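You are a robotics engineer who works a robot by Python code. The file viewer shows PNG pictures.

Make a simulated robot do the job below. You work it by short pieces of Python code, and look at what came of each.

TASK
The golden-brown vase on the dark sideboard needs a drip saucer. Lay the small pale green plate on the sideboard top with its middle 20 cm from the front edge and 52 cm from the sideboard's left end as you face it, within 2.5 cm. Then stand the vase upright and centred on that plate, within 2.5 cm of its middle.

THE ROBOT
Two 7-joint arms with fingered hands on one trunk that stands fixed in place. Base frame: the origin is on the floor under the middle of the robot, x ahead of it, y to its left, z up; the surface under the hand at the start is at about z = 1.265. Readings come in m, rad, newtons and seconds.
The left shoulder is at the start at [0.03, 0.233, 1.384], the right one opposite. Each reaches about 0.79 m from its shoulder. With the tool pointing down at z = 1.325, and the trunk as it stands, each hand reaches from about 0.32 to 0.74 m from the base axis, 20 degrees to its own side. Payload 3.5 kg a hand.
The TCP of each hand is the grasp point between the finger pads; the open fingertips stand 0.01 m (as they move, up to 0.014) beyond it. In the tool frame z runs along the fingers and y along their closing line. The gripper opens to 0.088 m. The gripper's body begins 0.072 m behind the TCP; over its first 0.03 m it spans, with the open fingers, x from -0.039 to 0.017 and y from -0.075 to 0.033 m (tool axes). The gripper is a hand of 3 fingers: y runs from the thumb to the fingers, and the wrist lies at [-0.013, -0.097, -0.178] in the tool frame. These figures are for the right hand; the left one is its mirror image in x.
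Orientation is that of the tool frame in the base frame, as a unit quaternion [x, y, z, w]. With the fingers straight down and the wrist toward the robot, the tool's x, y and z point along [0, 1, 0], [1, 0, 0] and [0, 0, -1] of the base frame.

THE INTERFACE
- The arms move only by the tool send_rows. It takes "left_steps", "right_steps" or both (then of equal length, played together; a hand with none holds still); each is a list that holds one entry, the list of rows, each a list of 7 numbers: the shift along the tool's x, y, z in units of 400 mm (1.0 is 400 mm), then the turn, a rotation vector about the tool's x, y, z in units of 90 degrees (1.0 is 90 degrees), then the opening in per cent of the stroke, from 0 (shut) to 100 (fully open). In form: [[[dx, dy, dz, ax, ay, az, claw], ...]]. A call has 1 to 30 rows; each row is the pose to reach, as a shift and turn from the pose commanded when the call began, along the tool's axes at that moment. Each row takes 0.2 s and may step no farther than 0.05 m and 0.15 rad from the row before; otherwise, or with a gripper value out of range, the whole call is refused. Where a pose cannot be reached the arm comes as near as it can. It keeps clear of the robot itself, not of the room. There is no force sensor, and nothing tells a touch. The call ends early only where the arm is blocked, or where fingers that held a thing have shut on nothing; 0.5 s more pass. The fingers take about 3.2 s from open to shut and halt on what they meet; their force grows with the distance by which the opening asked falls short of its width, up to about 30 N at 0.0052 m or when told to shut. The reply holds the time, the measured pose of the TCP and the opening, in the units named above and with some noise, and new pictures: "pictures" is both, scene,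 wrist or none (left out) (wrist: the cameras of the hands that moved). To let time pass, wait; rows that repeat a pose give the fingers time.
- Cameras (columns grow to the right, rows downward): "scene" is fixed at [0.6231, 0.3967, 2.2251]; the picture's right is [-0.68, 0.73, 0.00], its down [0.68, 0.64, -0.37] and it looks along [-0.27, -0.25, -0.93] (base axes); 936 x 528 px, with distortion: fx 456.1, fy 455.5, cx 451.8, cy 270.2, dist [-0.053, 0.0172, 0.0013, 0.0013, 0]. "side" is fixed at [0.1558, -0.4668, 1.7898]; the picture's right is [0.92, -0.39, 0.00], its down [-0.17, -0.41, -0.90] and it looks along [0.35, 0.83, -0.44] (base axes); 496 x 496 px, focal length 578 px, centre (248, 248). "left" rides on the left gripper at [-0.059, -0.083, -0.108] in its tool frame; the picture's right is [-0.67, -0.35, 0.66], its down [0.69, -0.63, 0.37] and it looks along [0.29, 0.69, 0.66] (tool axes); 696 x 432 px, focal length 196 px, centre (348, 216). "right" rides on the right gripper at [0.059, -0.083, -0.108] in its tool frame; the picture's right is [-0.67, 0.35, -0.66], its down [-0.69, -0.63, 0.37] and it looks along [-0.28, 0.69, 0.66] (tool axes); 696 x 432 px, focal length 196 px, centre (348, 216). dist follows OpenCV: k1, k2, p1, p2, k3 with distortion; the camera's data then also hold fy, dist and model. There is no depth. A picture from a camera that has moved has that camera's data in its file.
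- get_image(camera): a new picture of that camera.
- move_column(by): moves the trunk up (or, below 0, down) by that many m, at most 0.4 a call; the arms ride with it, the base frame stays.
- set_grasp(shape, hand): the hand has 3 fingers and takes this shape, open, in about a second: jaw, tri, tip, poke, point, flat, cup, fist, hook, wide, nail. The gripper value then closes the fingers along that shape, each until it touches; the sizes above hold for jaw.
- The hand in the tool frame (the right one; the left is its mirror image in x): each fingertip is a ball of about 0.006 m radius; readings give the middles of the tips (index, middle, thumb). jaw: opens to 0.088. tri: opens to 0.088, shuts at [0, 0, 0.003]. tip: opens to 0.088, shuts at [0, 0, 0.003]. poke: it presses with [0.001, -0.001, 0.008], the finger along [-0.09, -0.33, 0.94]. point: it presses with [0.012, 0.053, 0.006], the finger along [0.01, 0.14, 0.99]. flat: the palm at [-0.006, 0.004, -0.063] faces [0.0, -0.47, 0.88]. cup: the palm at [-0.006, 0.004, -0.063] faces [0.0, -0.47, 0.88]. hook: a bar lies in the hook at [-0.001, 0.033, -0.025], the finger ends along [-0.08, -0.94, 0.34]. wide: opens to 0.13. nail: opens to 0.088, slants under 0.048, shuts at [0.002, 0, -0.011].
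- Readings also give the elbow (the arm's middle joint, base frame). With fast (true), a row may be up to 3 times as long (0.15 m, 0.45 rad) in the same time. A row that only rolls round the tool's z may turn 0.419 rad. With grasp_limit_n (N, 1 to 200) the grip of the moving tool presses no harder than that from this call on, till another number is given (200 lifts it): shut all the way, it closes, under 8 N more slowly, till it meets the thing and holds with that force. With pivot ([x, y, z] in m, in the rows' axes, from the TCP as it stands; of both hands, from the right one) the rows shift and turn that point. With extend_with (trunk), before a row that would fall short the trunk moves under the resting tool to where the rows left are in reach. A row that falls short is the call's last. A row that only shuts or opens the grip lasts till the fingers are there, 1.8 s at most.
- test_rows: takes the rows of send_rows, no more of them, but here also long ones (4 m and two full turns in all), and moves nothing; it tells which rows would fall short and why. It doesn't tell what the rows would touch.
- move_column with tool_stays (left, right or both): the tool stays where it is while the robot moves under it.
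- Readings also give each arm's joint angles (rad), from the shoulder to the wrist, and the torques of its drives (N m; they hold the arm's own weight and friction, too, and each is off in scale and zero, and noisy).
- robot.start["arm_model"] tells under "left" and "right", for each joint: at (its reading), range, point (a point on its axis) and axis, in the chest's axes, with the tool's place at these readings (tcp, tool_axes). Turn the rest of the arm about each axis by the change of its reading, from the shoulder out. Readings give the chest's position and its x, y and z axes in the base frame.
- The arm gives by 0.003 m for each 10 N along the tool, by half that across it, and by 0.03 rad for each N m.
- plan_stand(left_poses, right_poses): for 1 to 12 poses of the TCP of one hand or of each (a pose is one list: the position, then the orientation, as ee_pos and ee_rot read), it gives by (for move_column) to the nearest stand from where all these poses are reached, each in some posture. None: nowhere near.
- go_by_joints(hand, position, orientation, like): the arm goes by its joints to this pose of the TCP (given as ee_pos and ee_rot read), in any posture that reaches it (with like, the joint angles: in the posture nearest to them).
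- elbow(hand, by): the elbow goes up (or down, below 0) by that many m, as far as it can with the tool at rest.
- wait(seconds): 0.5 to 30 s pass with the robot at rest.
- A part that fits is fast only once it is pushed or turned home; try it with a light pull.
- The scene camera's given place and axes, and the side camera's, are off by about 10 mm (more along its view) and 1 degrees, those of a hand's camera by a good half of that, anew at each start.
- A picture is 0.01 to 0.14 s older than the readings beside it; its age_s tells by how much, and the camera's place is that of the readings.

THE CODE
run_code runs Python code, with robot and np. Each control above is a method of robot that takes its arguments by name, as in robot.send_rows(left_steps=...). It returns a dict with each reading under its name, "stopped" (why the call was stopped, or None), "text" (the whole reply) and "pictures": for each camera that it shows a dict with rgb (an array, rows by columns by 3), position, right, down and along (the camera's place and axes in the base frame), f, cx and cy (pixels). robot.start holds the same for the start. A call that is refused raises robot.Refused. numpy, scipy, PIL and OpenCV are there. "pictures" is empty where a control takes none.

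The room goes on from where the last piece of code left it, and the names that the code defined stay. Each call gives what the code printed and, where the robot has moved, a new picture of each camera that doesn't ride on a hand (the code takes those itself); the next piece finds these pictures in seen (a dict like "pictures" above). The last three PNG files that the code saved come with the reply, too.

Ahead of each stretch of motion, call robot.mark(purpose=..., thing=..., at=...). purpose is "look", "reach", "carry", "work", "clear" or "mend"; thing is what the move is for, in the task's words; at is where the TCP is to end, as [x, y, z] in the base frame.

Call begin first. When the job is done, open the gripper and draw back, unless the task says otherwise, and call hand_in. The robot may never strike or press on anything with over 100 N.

Request:
begin()

```text
The code runs in /workdir/runs/start0.
time: 0.0
left_ee_pos: [0.4049, 0.337, 1.5444]
left_ee_rot: [0.708, 0.707, 0.0, 0.001]
left_opening: 0.0875
left_shape: jaw
left_fingertips: [[-0.0045, 0.0488, 0.0024], [0.009, 0.0496, 0.0029], [-0.0001, -0.0496, 0.0003]]
left_joint angles: [1.796, 1.463, -0.791, 1.587, 2.505, -2.351, 1.459]
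left_joint torques: [6.15, 1.0, 3.3, -1.15, -0.08, 0.03, 0.0]
left_elbow: [0.1611, 0.4752, 1.5159]
right_ee_pos: [0.2809, -0.0031, 1.6005]
right_ee_rot: [0.707, 0.708, 0.0, -0.001]
right_opening: 0.0875
right_shape: jaw
right_fingertips: [[0.0062, 0.0488, 0.0022], [-0.0092, 0.0503, 0.0029], [-0.0003, -0.0498, 0.0009]]
right_joint angles: [2.585, 0.813, -1.276, 1.508, -1.997, 2.297, -2.642]
right_joint torques: [5.1, 3.1, 3.2, -5.35, -0.15, -0.21, 0.02]
right_elbow: [0.1564, -0.2743, 1.6609]
trunk travel left (down, up): [-0.434, 0.021]
chest position: [-0.029, 0.0017, 1.3596]
chest axes: [[1.0, 0.0, -0.003], [0.0, 1.0, -0.0012], [0.003, 0.0012, 1.0]]
at 0 s; pictures: scene, side
```

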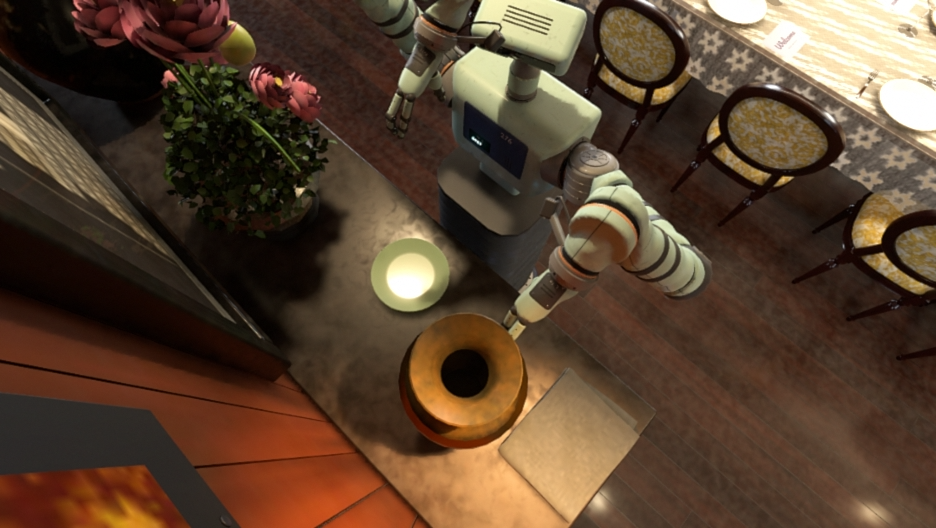

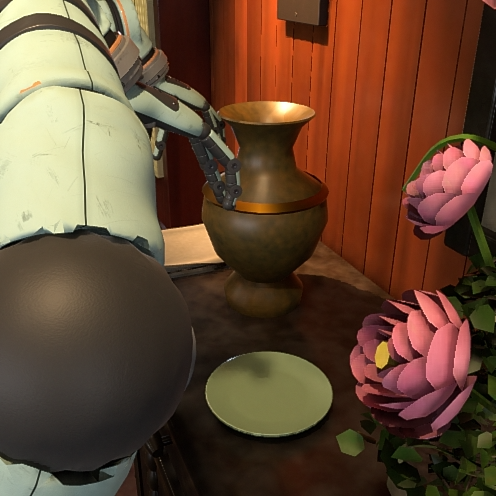

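```python
from PIL import Image
import cv2
print(robot.start.keys())
print(robot.start['text'])
P={}
for c in ['scene','side','left','right']:
    r=robot.get_image(camera=c)
    P[c]=r['pictures'][c]
    print(c,{k:v for k,v in P[c].items() if k!='rgb'})
def save(p,name,s=2,box=None):
    im=Image.fromarray(p['rgb'] if isinstance(p,dict) else p)
    if box: im=im.crop(box)
    im=im.resize((int(im.width*s),int(im.height*s)),Image.LANCZOS); im.save(name)
save(P['scene'],'scene.png');save(P['left'],'left.png');save(P['right'],'right.png')
print(robot.start['arm_model'])
```

```text
dict_keys(['stopped', 'text', 'time', 'left_ee_pos', 'left_ee_rot', 'left_opening', 'left_shape', 'left_fingertips', 'left_joint angles', 'left_joint torques', 'left_elbow', 'right_ee_pos', 'right_ee_rot', 'right_opening', 'right_shape', 'right_fingertips', 'right_joint angles', 'right_joint torques', 'right_elbow', 'trunk travel left (down, up)', 'chest position', 'chest axes', 'pictures', 'arm_model'])
time: 0.0
left_ee_pos: [0.4049, 0.337, 1.5444]
left_ee_rot: [0.708, 0.707, 0.0, 0.001]
left_opening: 0.0875
left_shape: jaw
left_fingertips: [[-0.0045, 0.0488, 0.0024], [0.009, 0.0496, 0.0029], [-0.0001, -0.0496, 0.0003]]
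left_joint angles: [1.796, 1.463, -0.791, 1.587, 2.505, -2.351, 1.459]
left_joint torques: [6.15, 1.0, 3.3, -1.15, -0.08, 0.03, 0.0]
left_elbow: [0.1611, 0.4752, 1.5159]
right_ee_pos: [0.2809, -0.0031, 1.6005]
right_ee_rot: [0.707, 0.708, 0.0, -0.001]
right_opening: 0.0875
right_shape: jaw
right_fingertips: [[0.0062, 0.0488, 0.0022], [-0.0092, 0.0503, 0.0029], [-0.0003, -0.0498, 0.0009]]
right_joint angles: [2.585, 0.813, -1.276, 1.508, -1.997, 2.297, -2.642]
right_joint torques: [5.1, 3.1, 3.2, -5.35, -0.15, -0.21, 0.02]
right_elbow: [0.1564, -0.2743, 1.6609]
trunk travel left (down, up): [-0.434, 0.021]
chest position: [-0.029, 0.0017, 1.3596]
chest axes: [[1.0, 0.0, -0.003], [0.0, 1.0, -0.0012], [0.003, 0.0012, 1.0]]
scene {'position': array([0.6231, 0.3967, 2.2251]), 'right': array([-0.6845,  0.729 ,  0.    ]), 'down': array([ 0.6786,  0.6371, -0.3654]), 'along': array([-0.2664, -0.2501, -0.9308]), 'f': 456.1, 'cx': 451.8, 'cy': 270.2, 'fy': 455.5, 'dist': array([-0.053 ,  0.0172,  0.0013,  0.0013,  0.    ]), 'model': 'radial', 'age_s': 0.071}
side {'position': array([ 0.1558, -0.4668,  1.7898]), 'right': array([ 0.9202, -0.3916,  0.    ]), 'down': array([-0.1733, -0.4072, -0.8968]), 'along': array([ 0.3511,  0.8251, -0.4425]), 'f': 578.2, 'cx': 248.0, 'cy': 248.0, 'age_s': 0.091}
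left {'position': array([0.3236, 0.2776, 1.6512]), 'right': array([-0.3496, -0.6702, -0.6547]), 'down': array([-0.6294,  0.6856, -0.3657]), 'along': array([ 0.694 ,  0.2842, -0.6615]), 'f': 195.5, 'cx': 348.0, 'cy': 216.0, 'age_s': 0.076}
right {'position': array([0.1994, 0.0553, 1.7071]), 'right': array([ 0.3498, -0.6703,  0.6544]), 'down': array([-0.6304, -0.6851, -0.3649]), 'along': array([ 0.693 , -0.2849, -0.6622]), 'f': 195.5, 'cx': 348.0, 'cy': 216.0, 'age_s': 0.071}
{'left': {'at': [1.79682, 1.46311, -0.79046, 1.5865, 2.50385, -2.35131, 1.45822], 'range': [[-1.15192, 2.96706], [-0.40143, 2.56563], [-2.56563, 2.56563], [0.03491, 2.51327], [-2.86234, 2.86234], [-2.86234, 2.86234], [-3.00197, 3.00197]], 'point': [[0.0382, 0.1714, 0.0014], [0.0576, 0.2315, 0.0248], [0.0925, 0.3083, 0.0571], [0.1876, 0.4727, 0.153], [0.2421, 0.4486, 0.2282], [0.3337, 0.3457, 0.3654], [0.3669, 0.3458, 0.3216]], 'axis': [[0.0004, -0.955, -0.2967], [-0.2252, -0.2891, 0.9304], [-0.3859, -0.8504, -0.3577], [0.7895, -0.1039, -0.6049], [-0.4711, 0.5292, -0.7057], [-0.9877, -0.0972, -0.1222], [-0.6049, -0.0008, 0.7963]], 'slides': [False, False, False, False, False, False, False], 'tcp': [0.4312, 0.3332, 0.188], 'tool_axes': [[-0.0001, 1.0, 0.0009], [1.0, 0.0001, 0.0038], [0.0038, 0.0009, -1.0]]}, 'right': {'at': [2.58483, 0.81367, -1.27584, 1.50814, -1.99753, 2.29598, -2.64313], 'range': [[-1.15192, 2.96706], [-0.40143, 2.56563], [-2.56563, 2.56563], [0.03491, 2.51327], [-2.86234, 2.86234], [-2.86234, 2.86234], [-3.00197, 3.00197]], 'point': [[0.0383, -0.1747, 0.001], [0.0487, -0.2312, 0.0361], [0.0902, -0.254, 0.1131], [0.187, -0.2794, 0.3008], [0.203, -0.2023, 0.3556], [0.2089, -0.0193, 0.4208], [0.2421, -0.0191, 0.377]], 'axis': [[-0.0004, -0.9557, 0.2944], [0.8496, -0.1555, -0.5039], [0.4591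, -0.252, 0.8519], [-0.8884, -0.1288, 0.4407], [0.0301, 0.9415, 0.3358], [-0.0277, 0.7627, -0.6462], [0.6039, 0.0024, -0.797]], 'slides': [False, False, False, False, False, False, False], 'tcp': [0.3062, -0.006, 0.2433], 'tool_axes': [[0.0003, 1.0, 0.0033], [1.0, -0.0003, 0.0026], [0.0026, 0.0033, -1.0]]}}
at 0 s; pictures: scene.png, left.png, right.png
```

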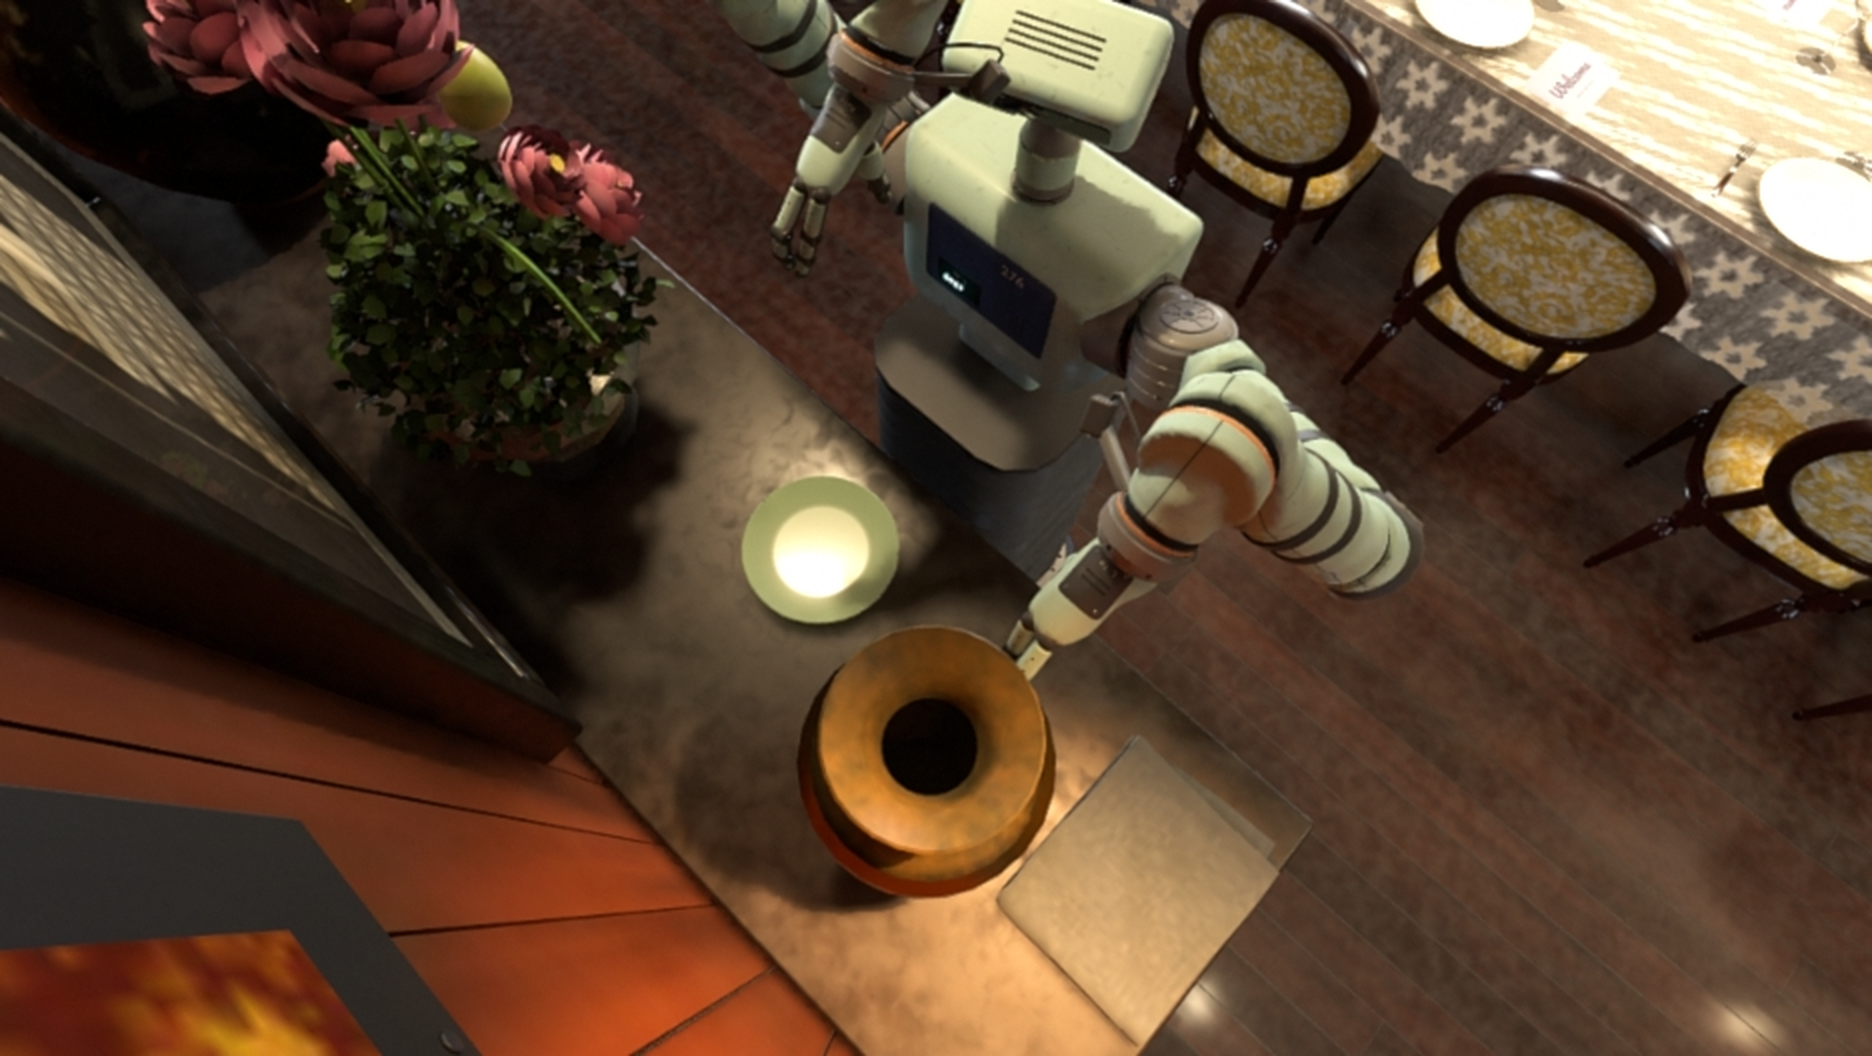

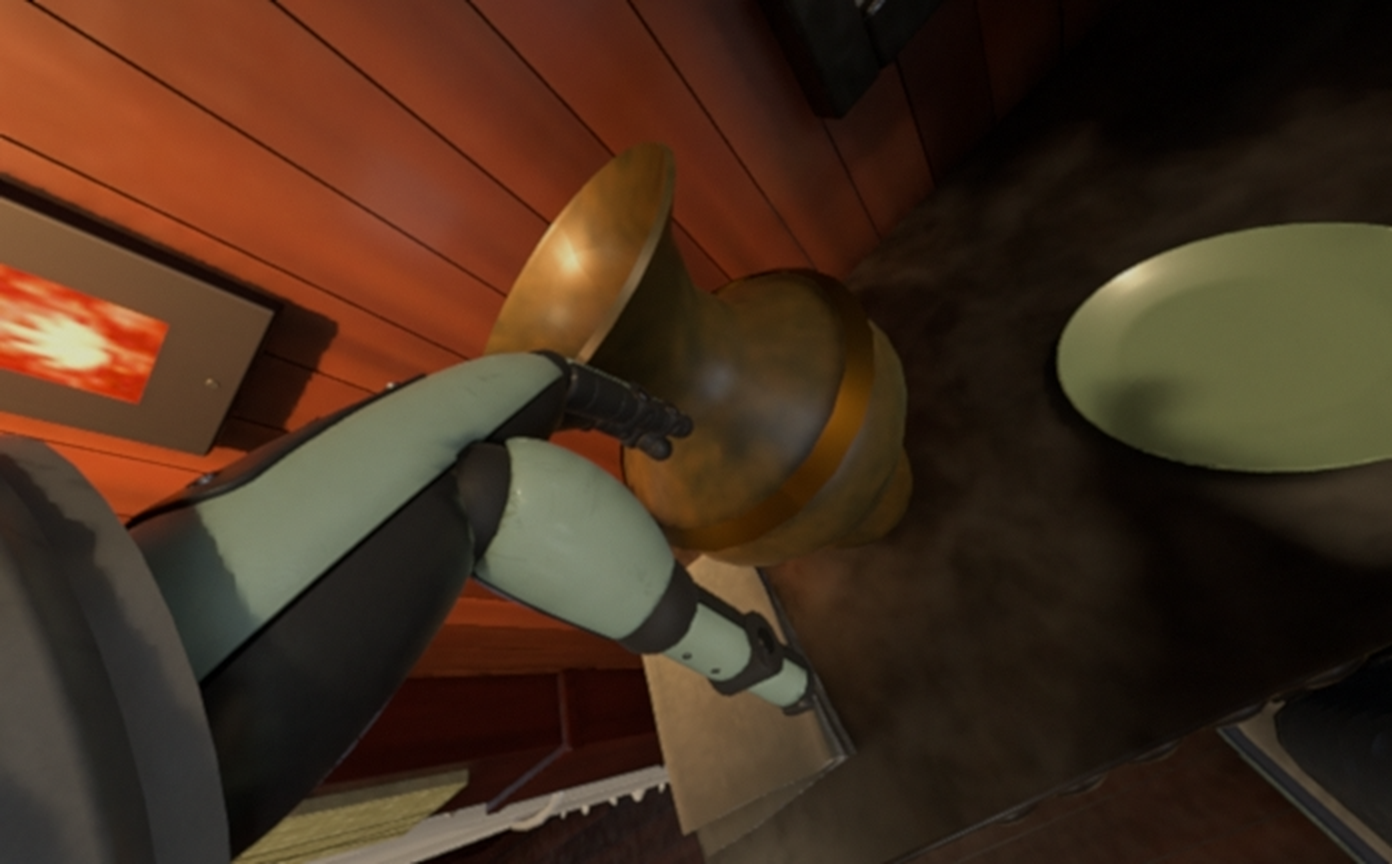

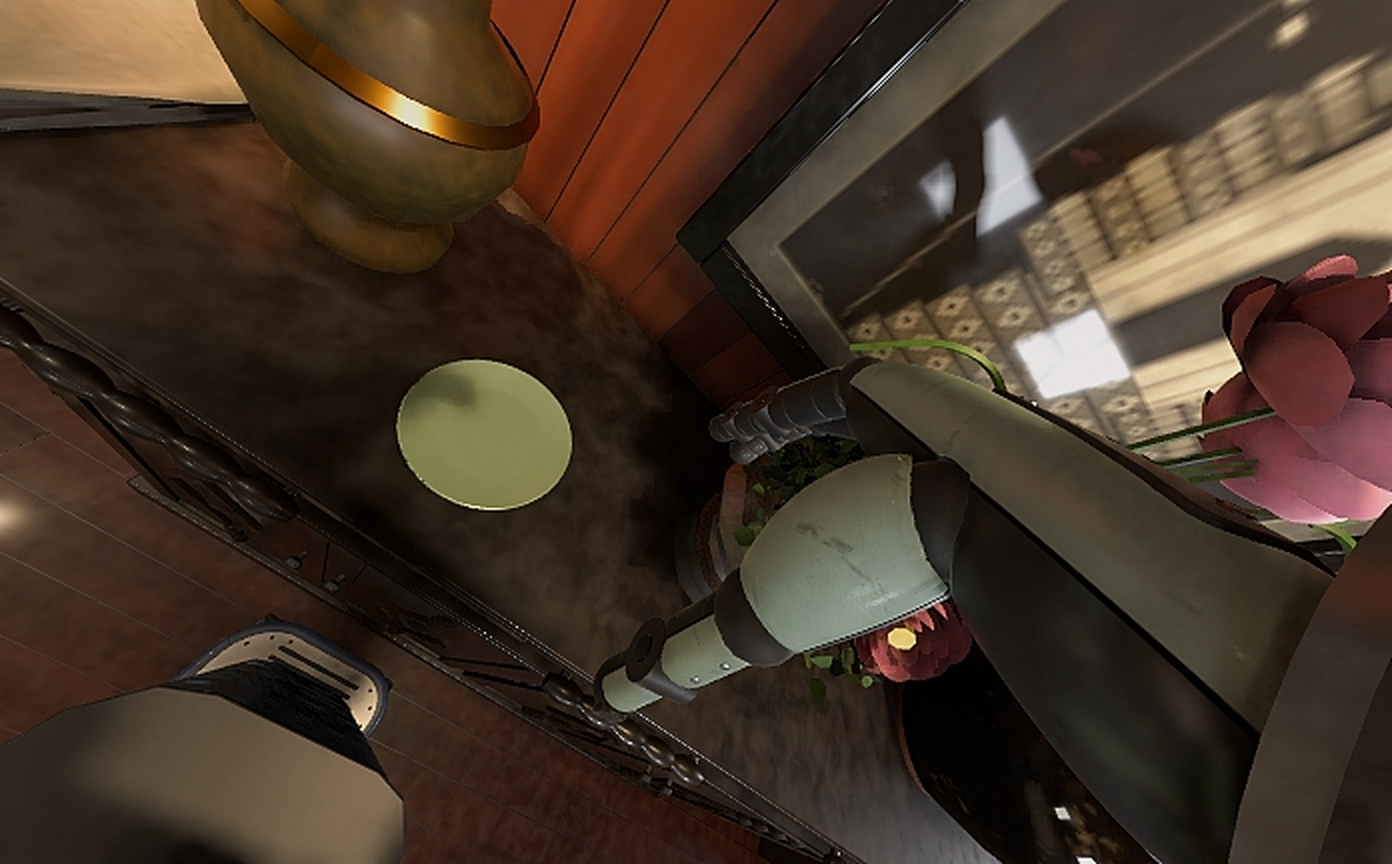

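```python
from scipy.spatial.transform import Rotation as Rot
from scipy.optimize import least_squares
def camR(p):
    M=np.array([p['right'],p['down'],p['along']]).T
    u,s,vt=np.linalg.svd(M); return u@vt
def Kof(p): return np.array([[p['f'],0,p['cx']],[0,p.get('fy',p['f']),p['cy']],[0,0,1.]])
def ray(p,uv):
    uv=np.array(uv,float).reshape(-1,1,2)
    n=cv2.undistortPoints(uv,Kof(p),np.array(p.get('dist',np.zeros(5)),float)).reshape(-1,2)
    d=np.c_[n,np.ones(len(n))]@camR(p).T
    return d/np.linalg.norm(d,axis=1,keepdims=True)
def onz(p,uv,z):
    d=ray(p,uv); o=np.array(p['position']); t=(z-o[2])/d[:,2]
    return o+d*t[:,None]
def proj(p,X):
    X=np.array(X,float).reshape(-1,3); c=(X-p['position'])@camR(p)
    x=c[:,0]/c[:,2]; y=c[:,1]/c[:,2]
    k1,k2,p1,p2,k3=p.get('dist',np.zeros(5)); r2=x*x+y*y
    f=1+k1*r2+k2*r2*r2+k3*r2**3
    xd=x*f+2*p1*x*y+p2*(r2+2*x*x); yd=y*f+p1*(r2+2*y*y)+2*p2*x*y
    uv=np.c_[p['f']*xd+p['cx'],p.get('fy',p['f'])*yd+p['cy']]
    uv[c[:,2]<=0.01]=-1e4
    return uv
def ortho(p,z,xr=(0.2,0.85),yr=(-0.35,0.85),res=0.001,gam=0.6,grid=True):
    xs=np.arange(xr[1],xr[0],-res); ys=np.arange(yr[1],yr[0],-res)
    Y,X=np.meshgrid(ys,xs); uv=proj(p,np.c_[X.ravel(),Y.ravel(),np.full(X.size,z)]).astype(np.float32)
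    im=cv2.remap(p['rgb'],uv[:,0].reshape(X.shape),uv[:,1].reshape(X.shape),cv2.INTER_CUBIC)
    im=(255*(im/255.)**gam).astype(np.uint8)
    if grid:
        for x in np.arange(np.ceil(xr[0]*10)/10,xr[1],0.1):
            r=int(round((xr[1]-x)/res)); 
            for y in np.arange(np.ceil(yr[0]*10)/10,yr[1],0.1):
                c=int(round((yr[1]-y)/res)); cv2.drawMarker(im,(c,r),(0,255,255),cv2.MARKER_CROSS,8,1)
                cv2.putText(im,'%.1f,%.1f'%(x,y),(c+3,r-3),0,0.3,(0,255,255),1)
    return im
for c in ['scene','left','right']:
    Image.fromarray(ortho(P[c],1.265)).save('o_%s.png'%c)
```

```text
at 0 s; pictures: o_scene.png, o_left.png, o_right.png
```

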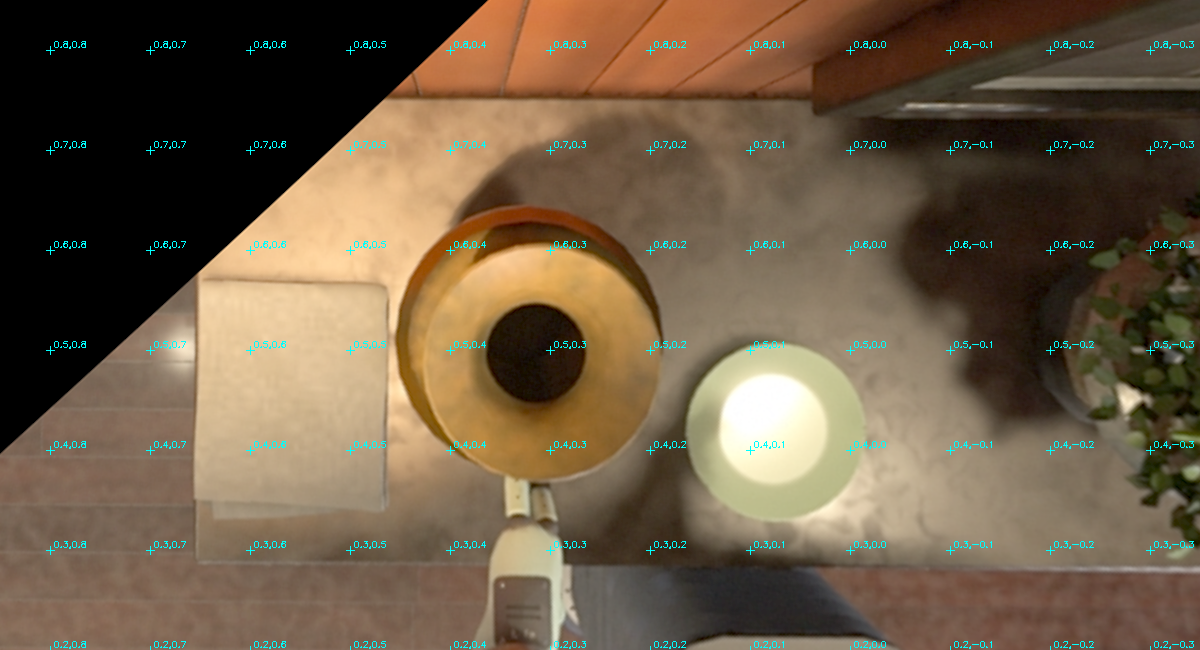

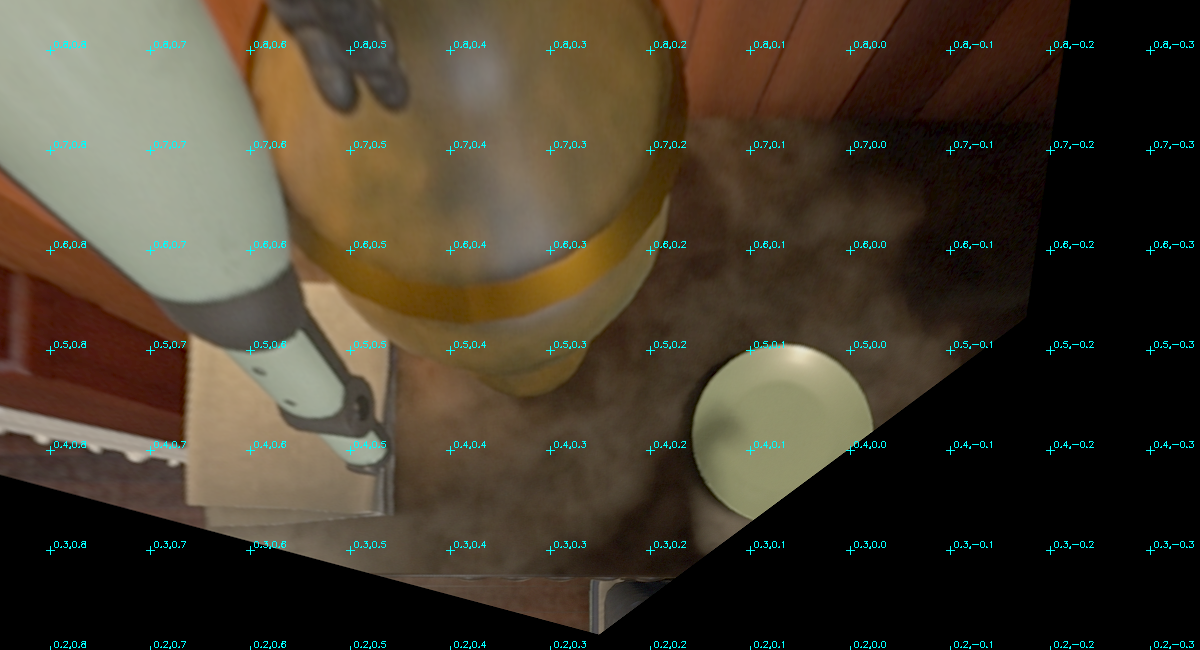

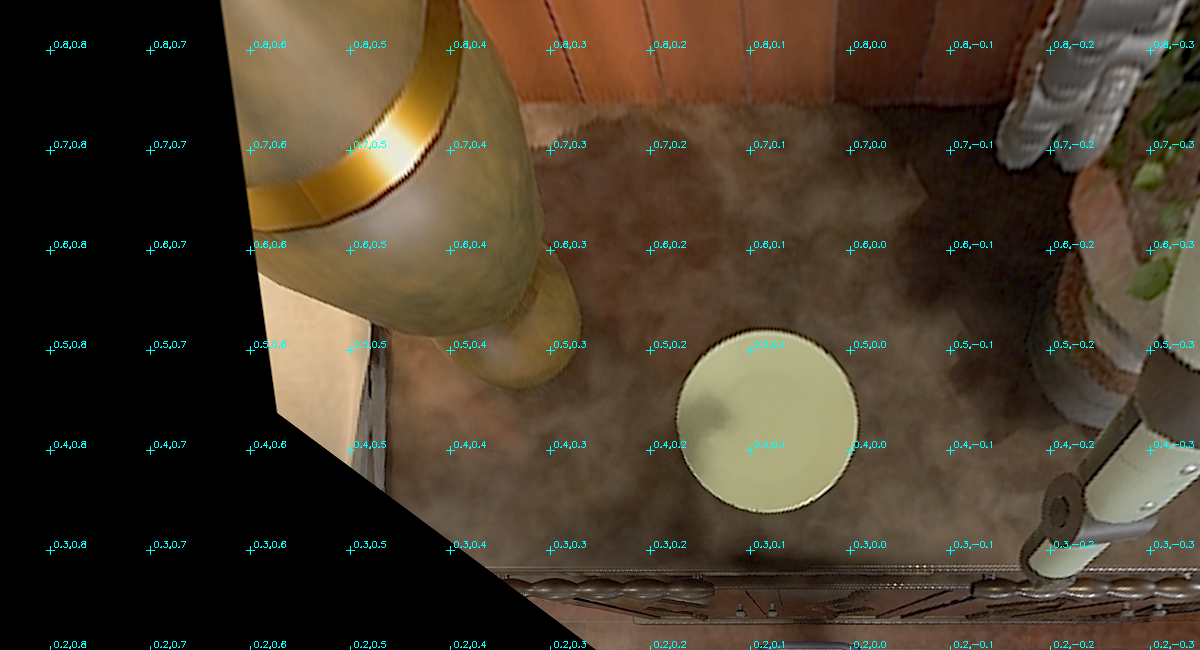

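```python
def avg(c,n=6):
    ps=[robot.get_image(camera=c)['pictures'][c] for i in range(n)]
    p=dict(ps[0]); p['rgb']=np.mean([q['rgb'] for q in ps],0).round().astype(np.uint8)
    for k in ['position','right','down','along']: p[k]=np.mean([q[k] for q in ps],0)
    return p
for c in P: P[c]=avg(c)
def zoom(p,name,box,s,gam=0.65,step=20,pts=None,curves=None):
    im=p['rgb'] if isinstance(p,dict) else p
    x0,y0,x1,y1=box
    im=cv2.resize(im[y0:y1,x0:x1],None,fx=s,fy=s,interpolation=cv2.INTER_CUBIC)
    im=np.ascontiguousarray((255*(im/255.)**gam).astype(np.uint8))
    f=lambda u,v:(int(round((u-x0+.5)*s-.5)),int(round((v-y0+.5)*s-.5)))
    if step:
      for u in range(-(-x0//step)*step,x1,step):
        cv2.putText(im,str(u),(f(u,0)[0]-10,12),0,0.4,(0,255,255),1)
        for v in range(-(-y0//step)*step,y1,step):
            cv2.drawMarker(im,f(u,v),(0,255,255),cv2.MARKER_CROSS,5,1)
      for v in range(-(-y0//step)*step,y1,step): cv2.putText(im,str(v),(0,f(0,v)[1]+4),0,0.4,(0,255,255),1)
    if pts is not None:
        for u,v in pts:
            if abs(u)<5000: cv2.circle(im,f(u,v),2,(255,0,255),-1)
    if curves is not None:
        for cu in curves:
            for u,v in cu:
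                a,b=f(u,v)
                if 0<=a<im.shape[1] and 0<=b<im.shape[0]: im[b,a]=(0,255,0)
    Image.fromarray(im).save(name)
def tips(r,h):
    return np.array(r[h+'_ee_pos'])+Rot.from_quat(r[h+'_ee_rot']).apply(r[h+'_fingertips'])
T=np.r_[tips(robot.start,'left'),tips(robot.start,'right')]
zoom(P['side'],'a.png',(150,80,370,330),5,pts=proj(P['side'],T))
zoom(P['side'],'b.png',(130,320,370,496),5)
zoom(P['scene'],'c.png',(340,60,680,528),3,pts=proj(P['scene'],T))
```

```text
at 0 s; pictures: a.png, b.png, c.png
```

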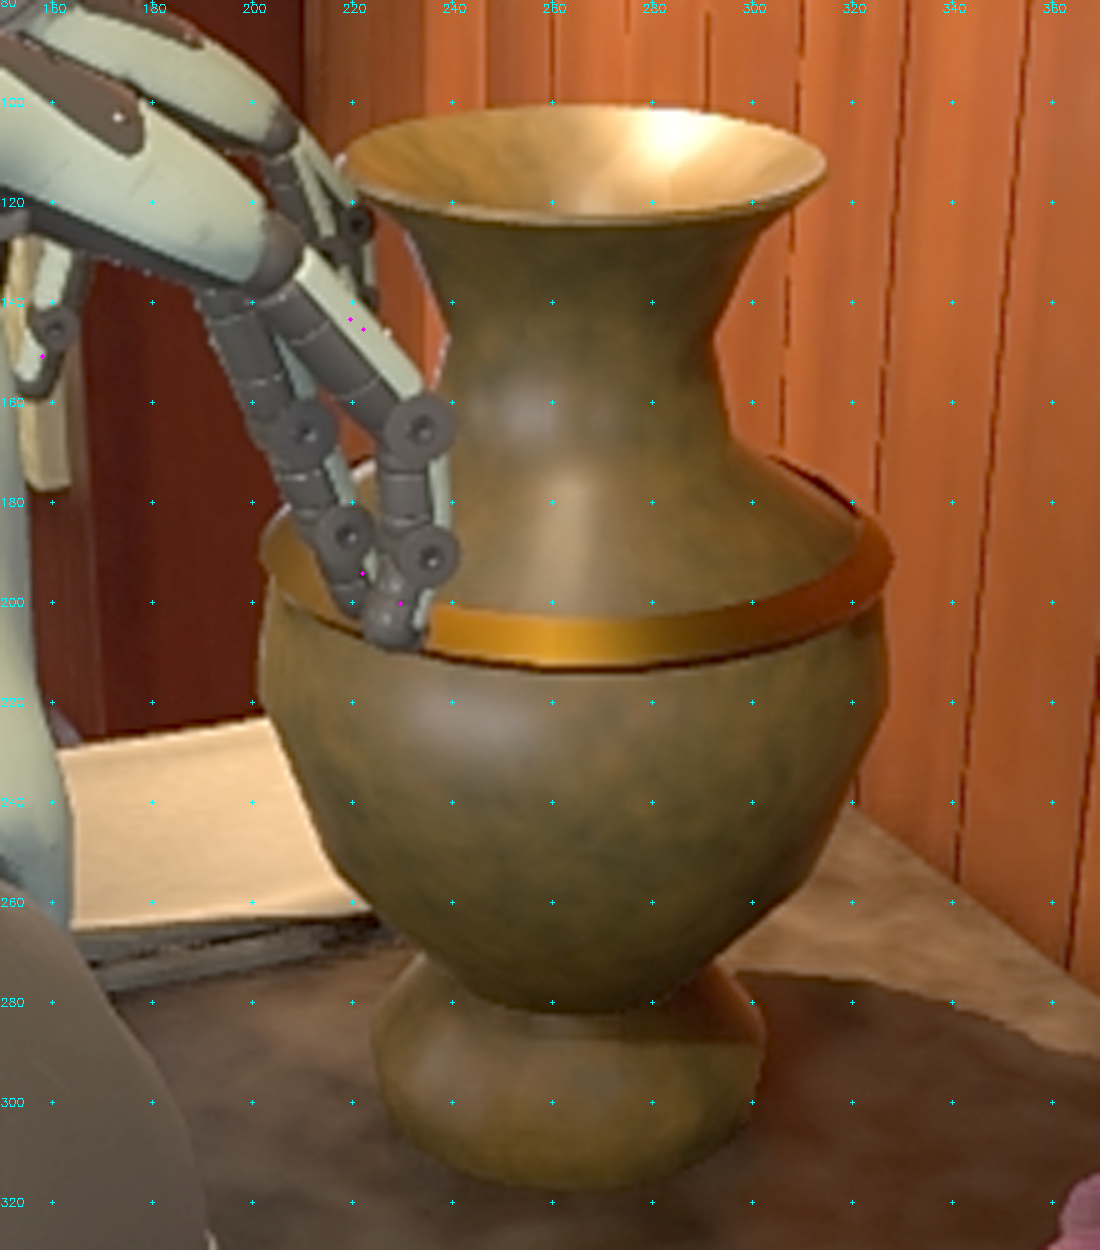

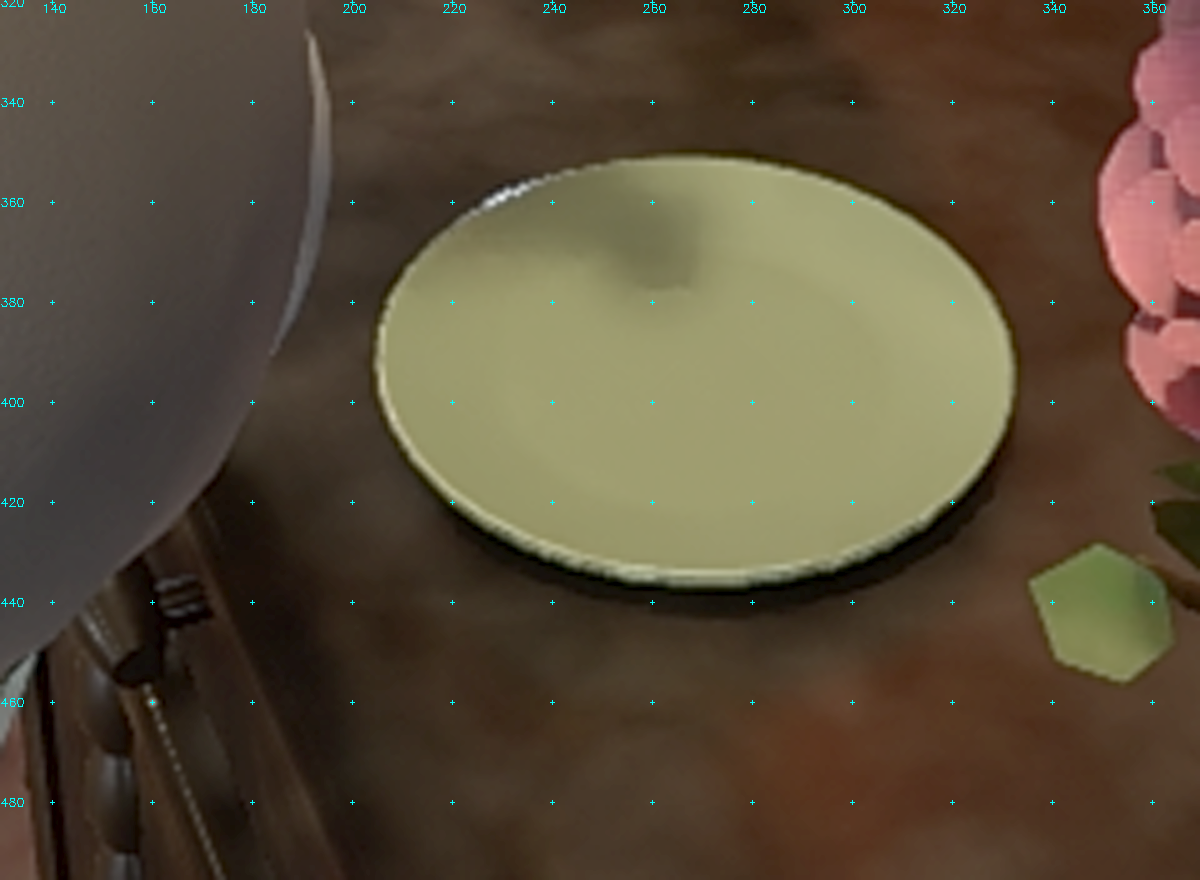

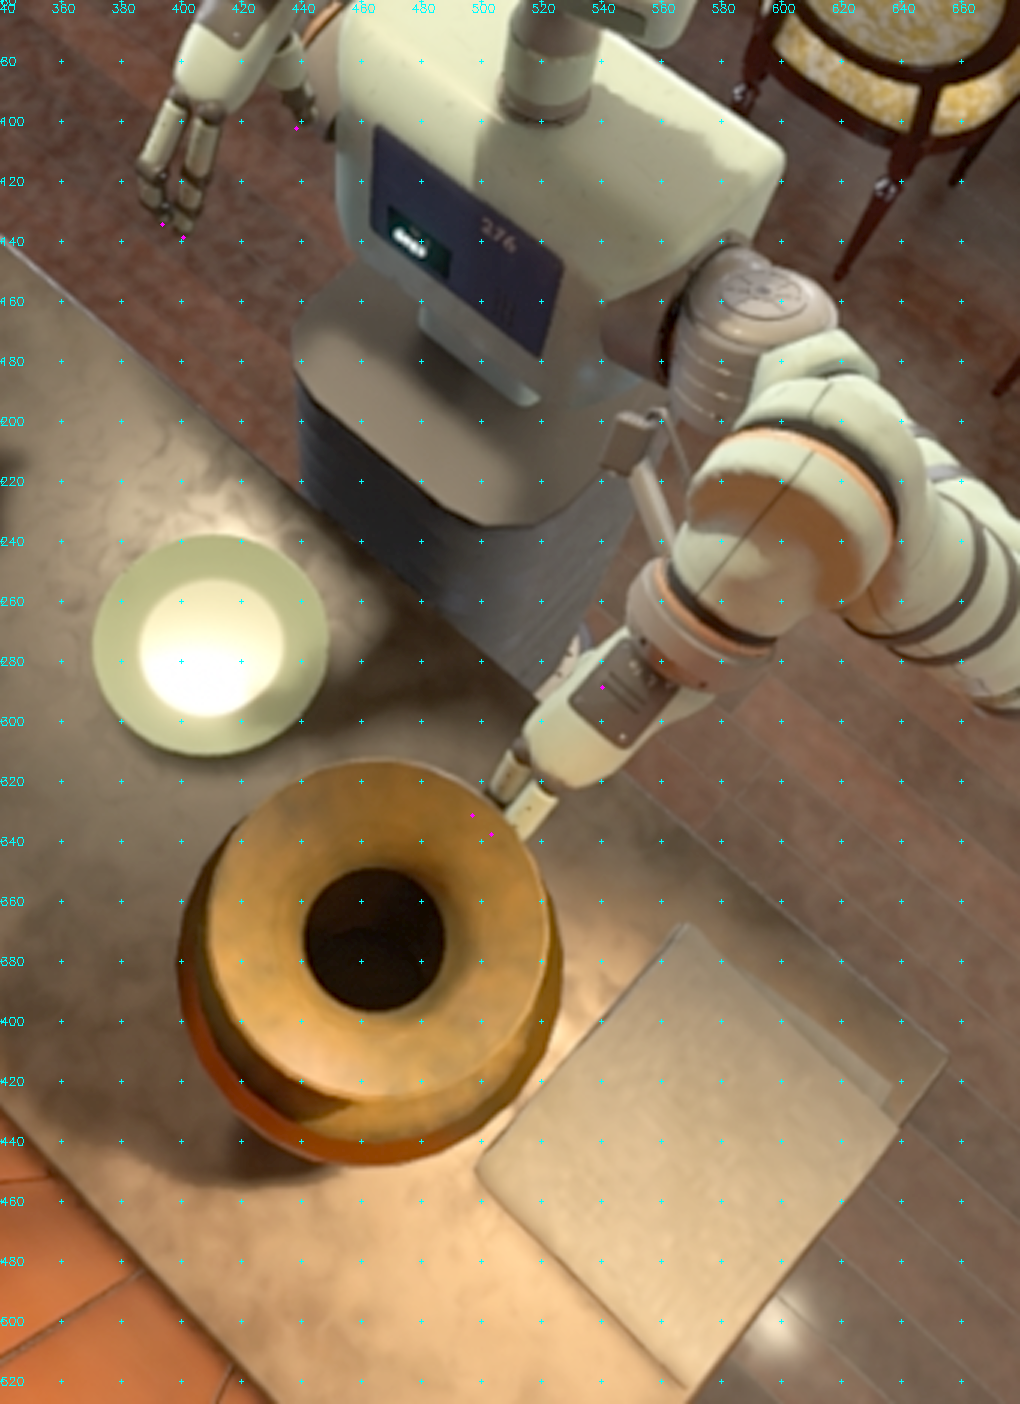

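```python
zoom(P['left'],'a.png',(220,50,480,432),4,pts=proj(P['left'],T[:3]))
zoom(P['right'],'b.png',(90,0,430,380),4,pts=proj(P['right'],T[3:]))
zoom(P['left'],'c.png',(420,80,696,432),4,pts=proj(P['left'],T))
```

```text
at 0 s; pictures: a.png, b.png, c.png
```

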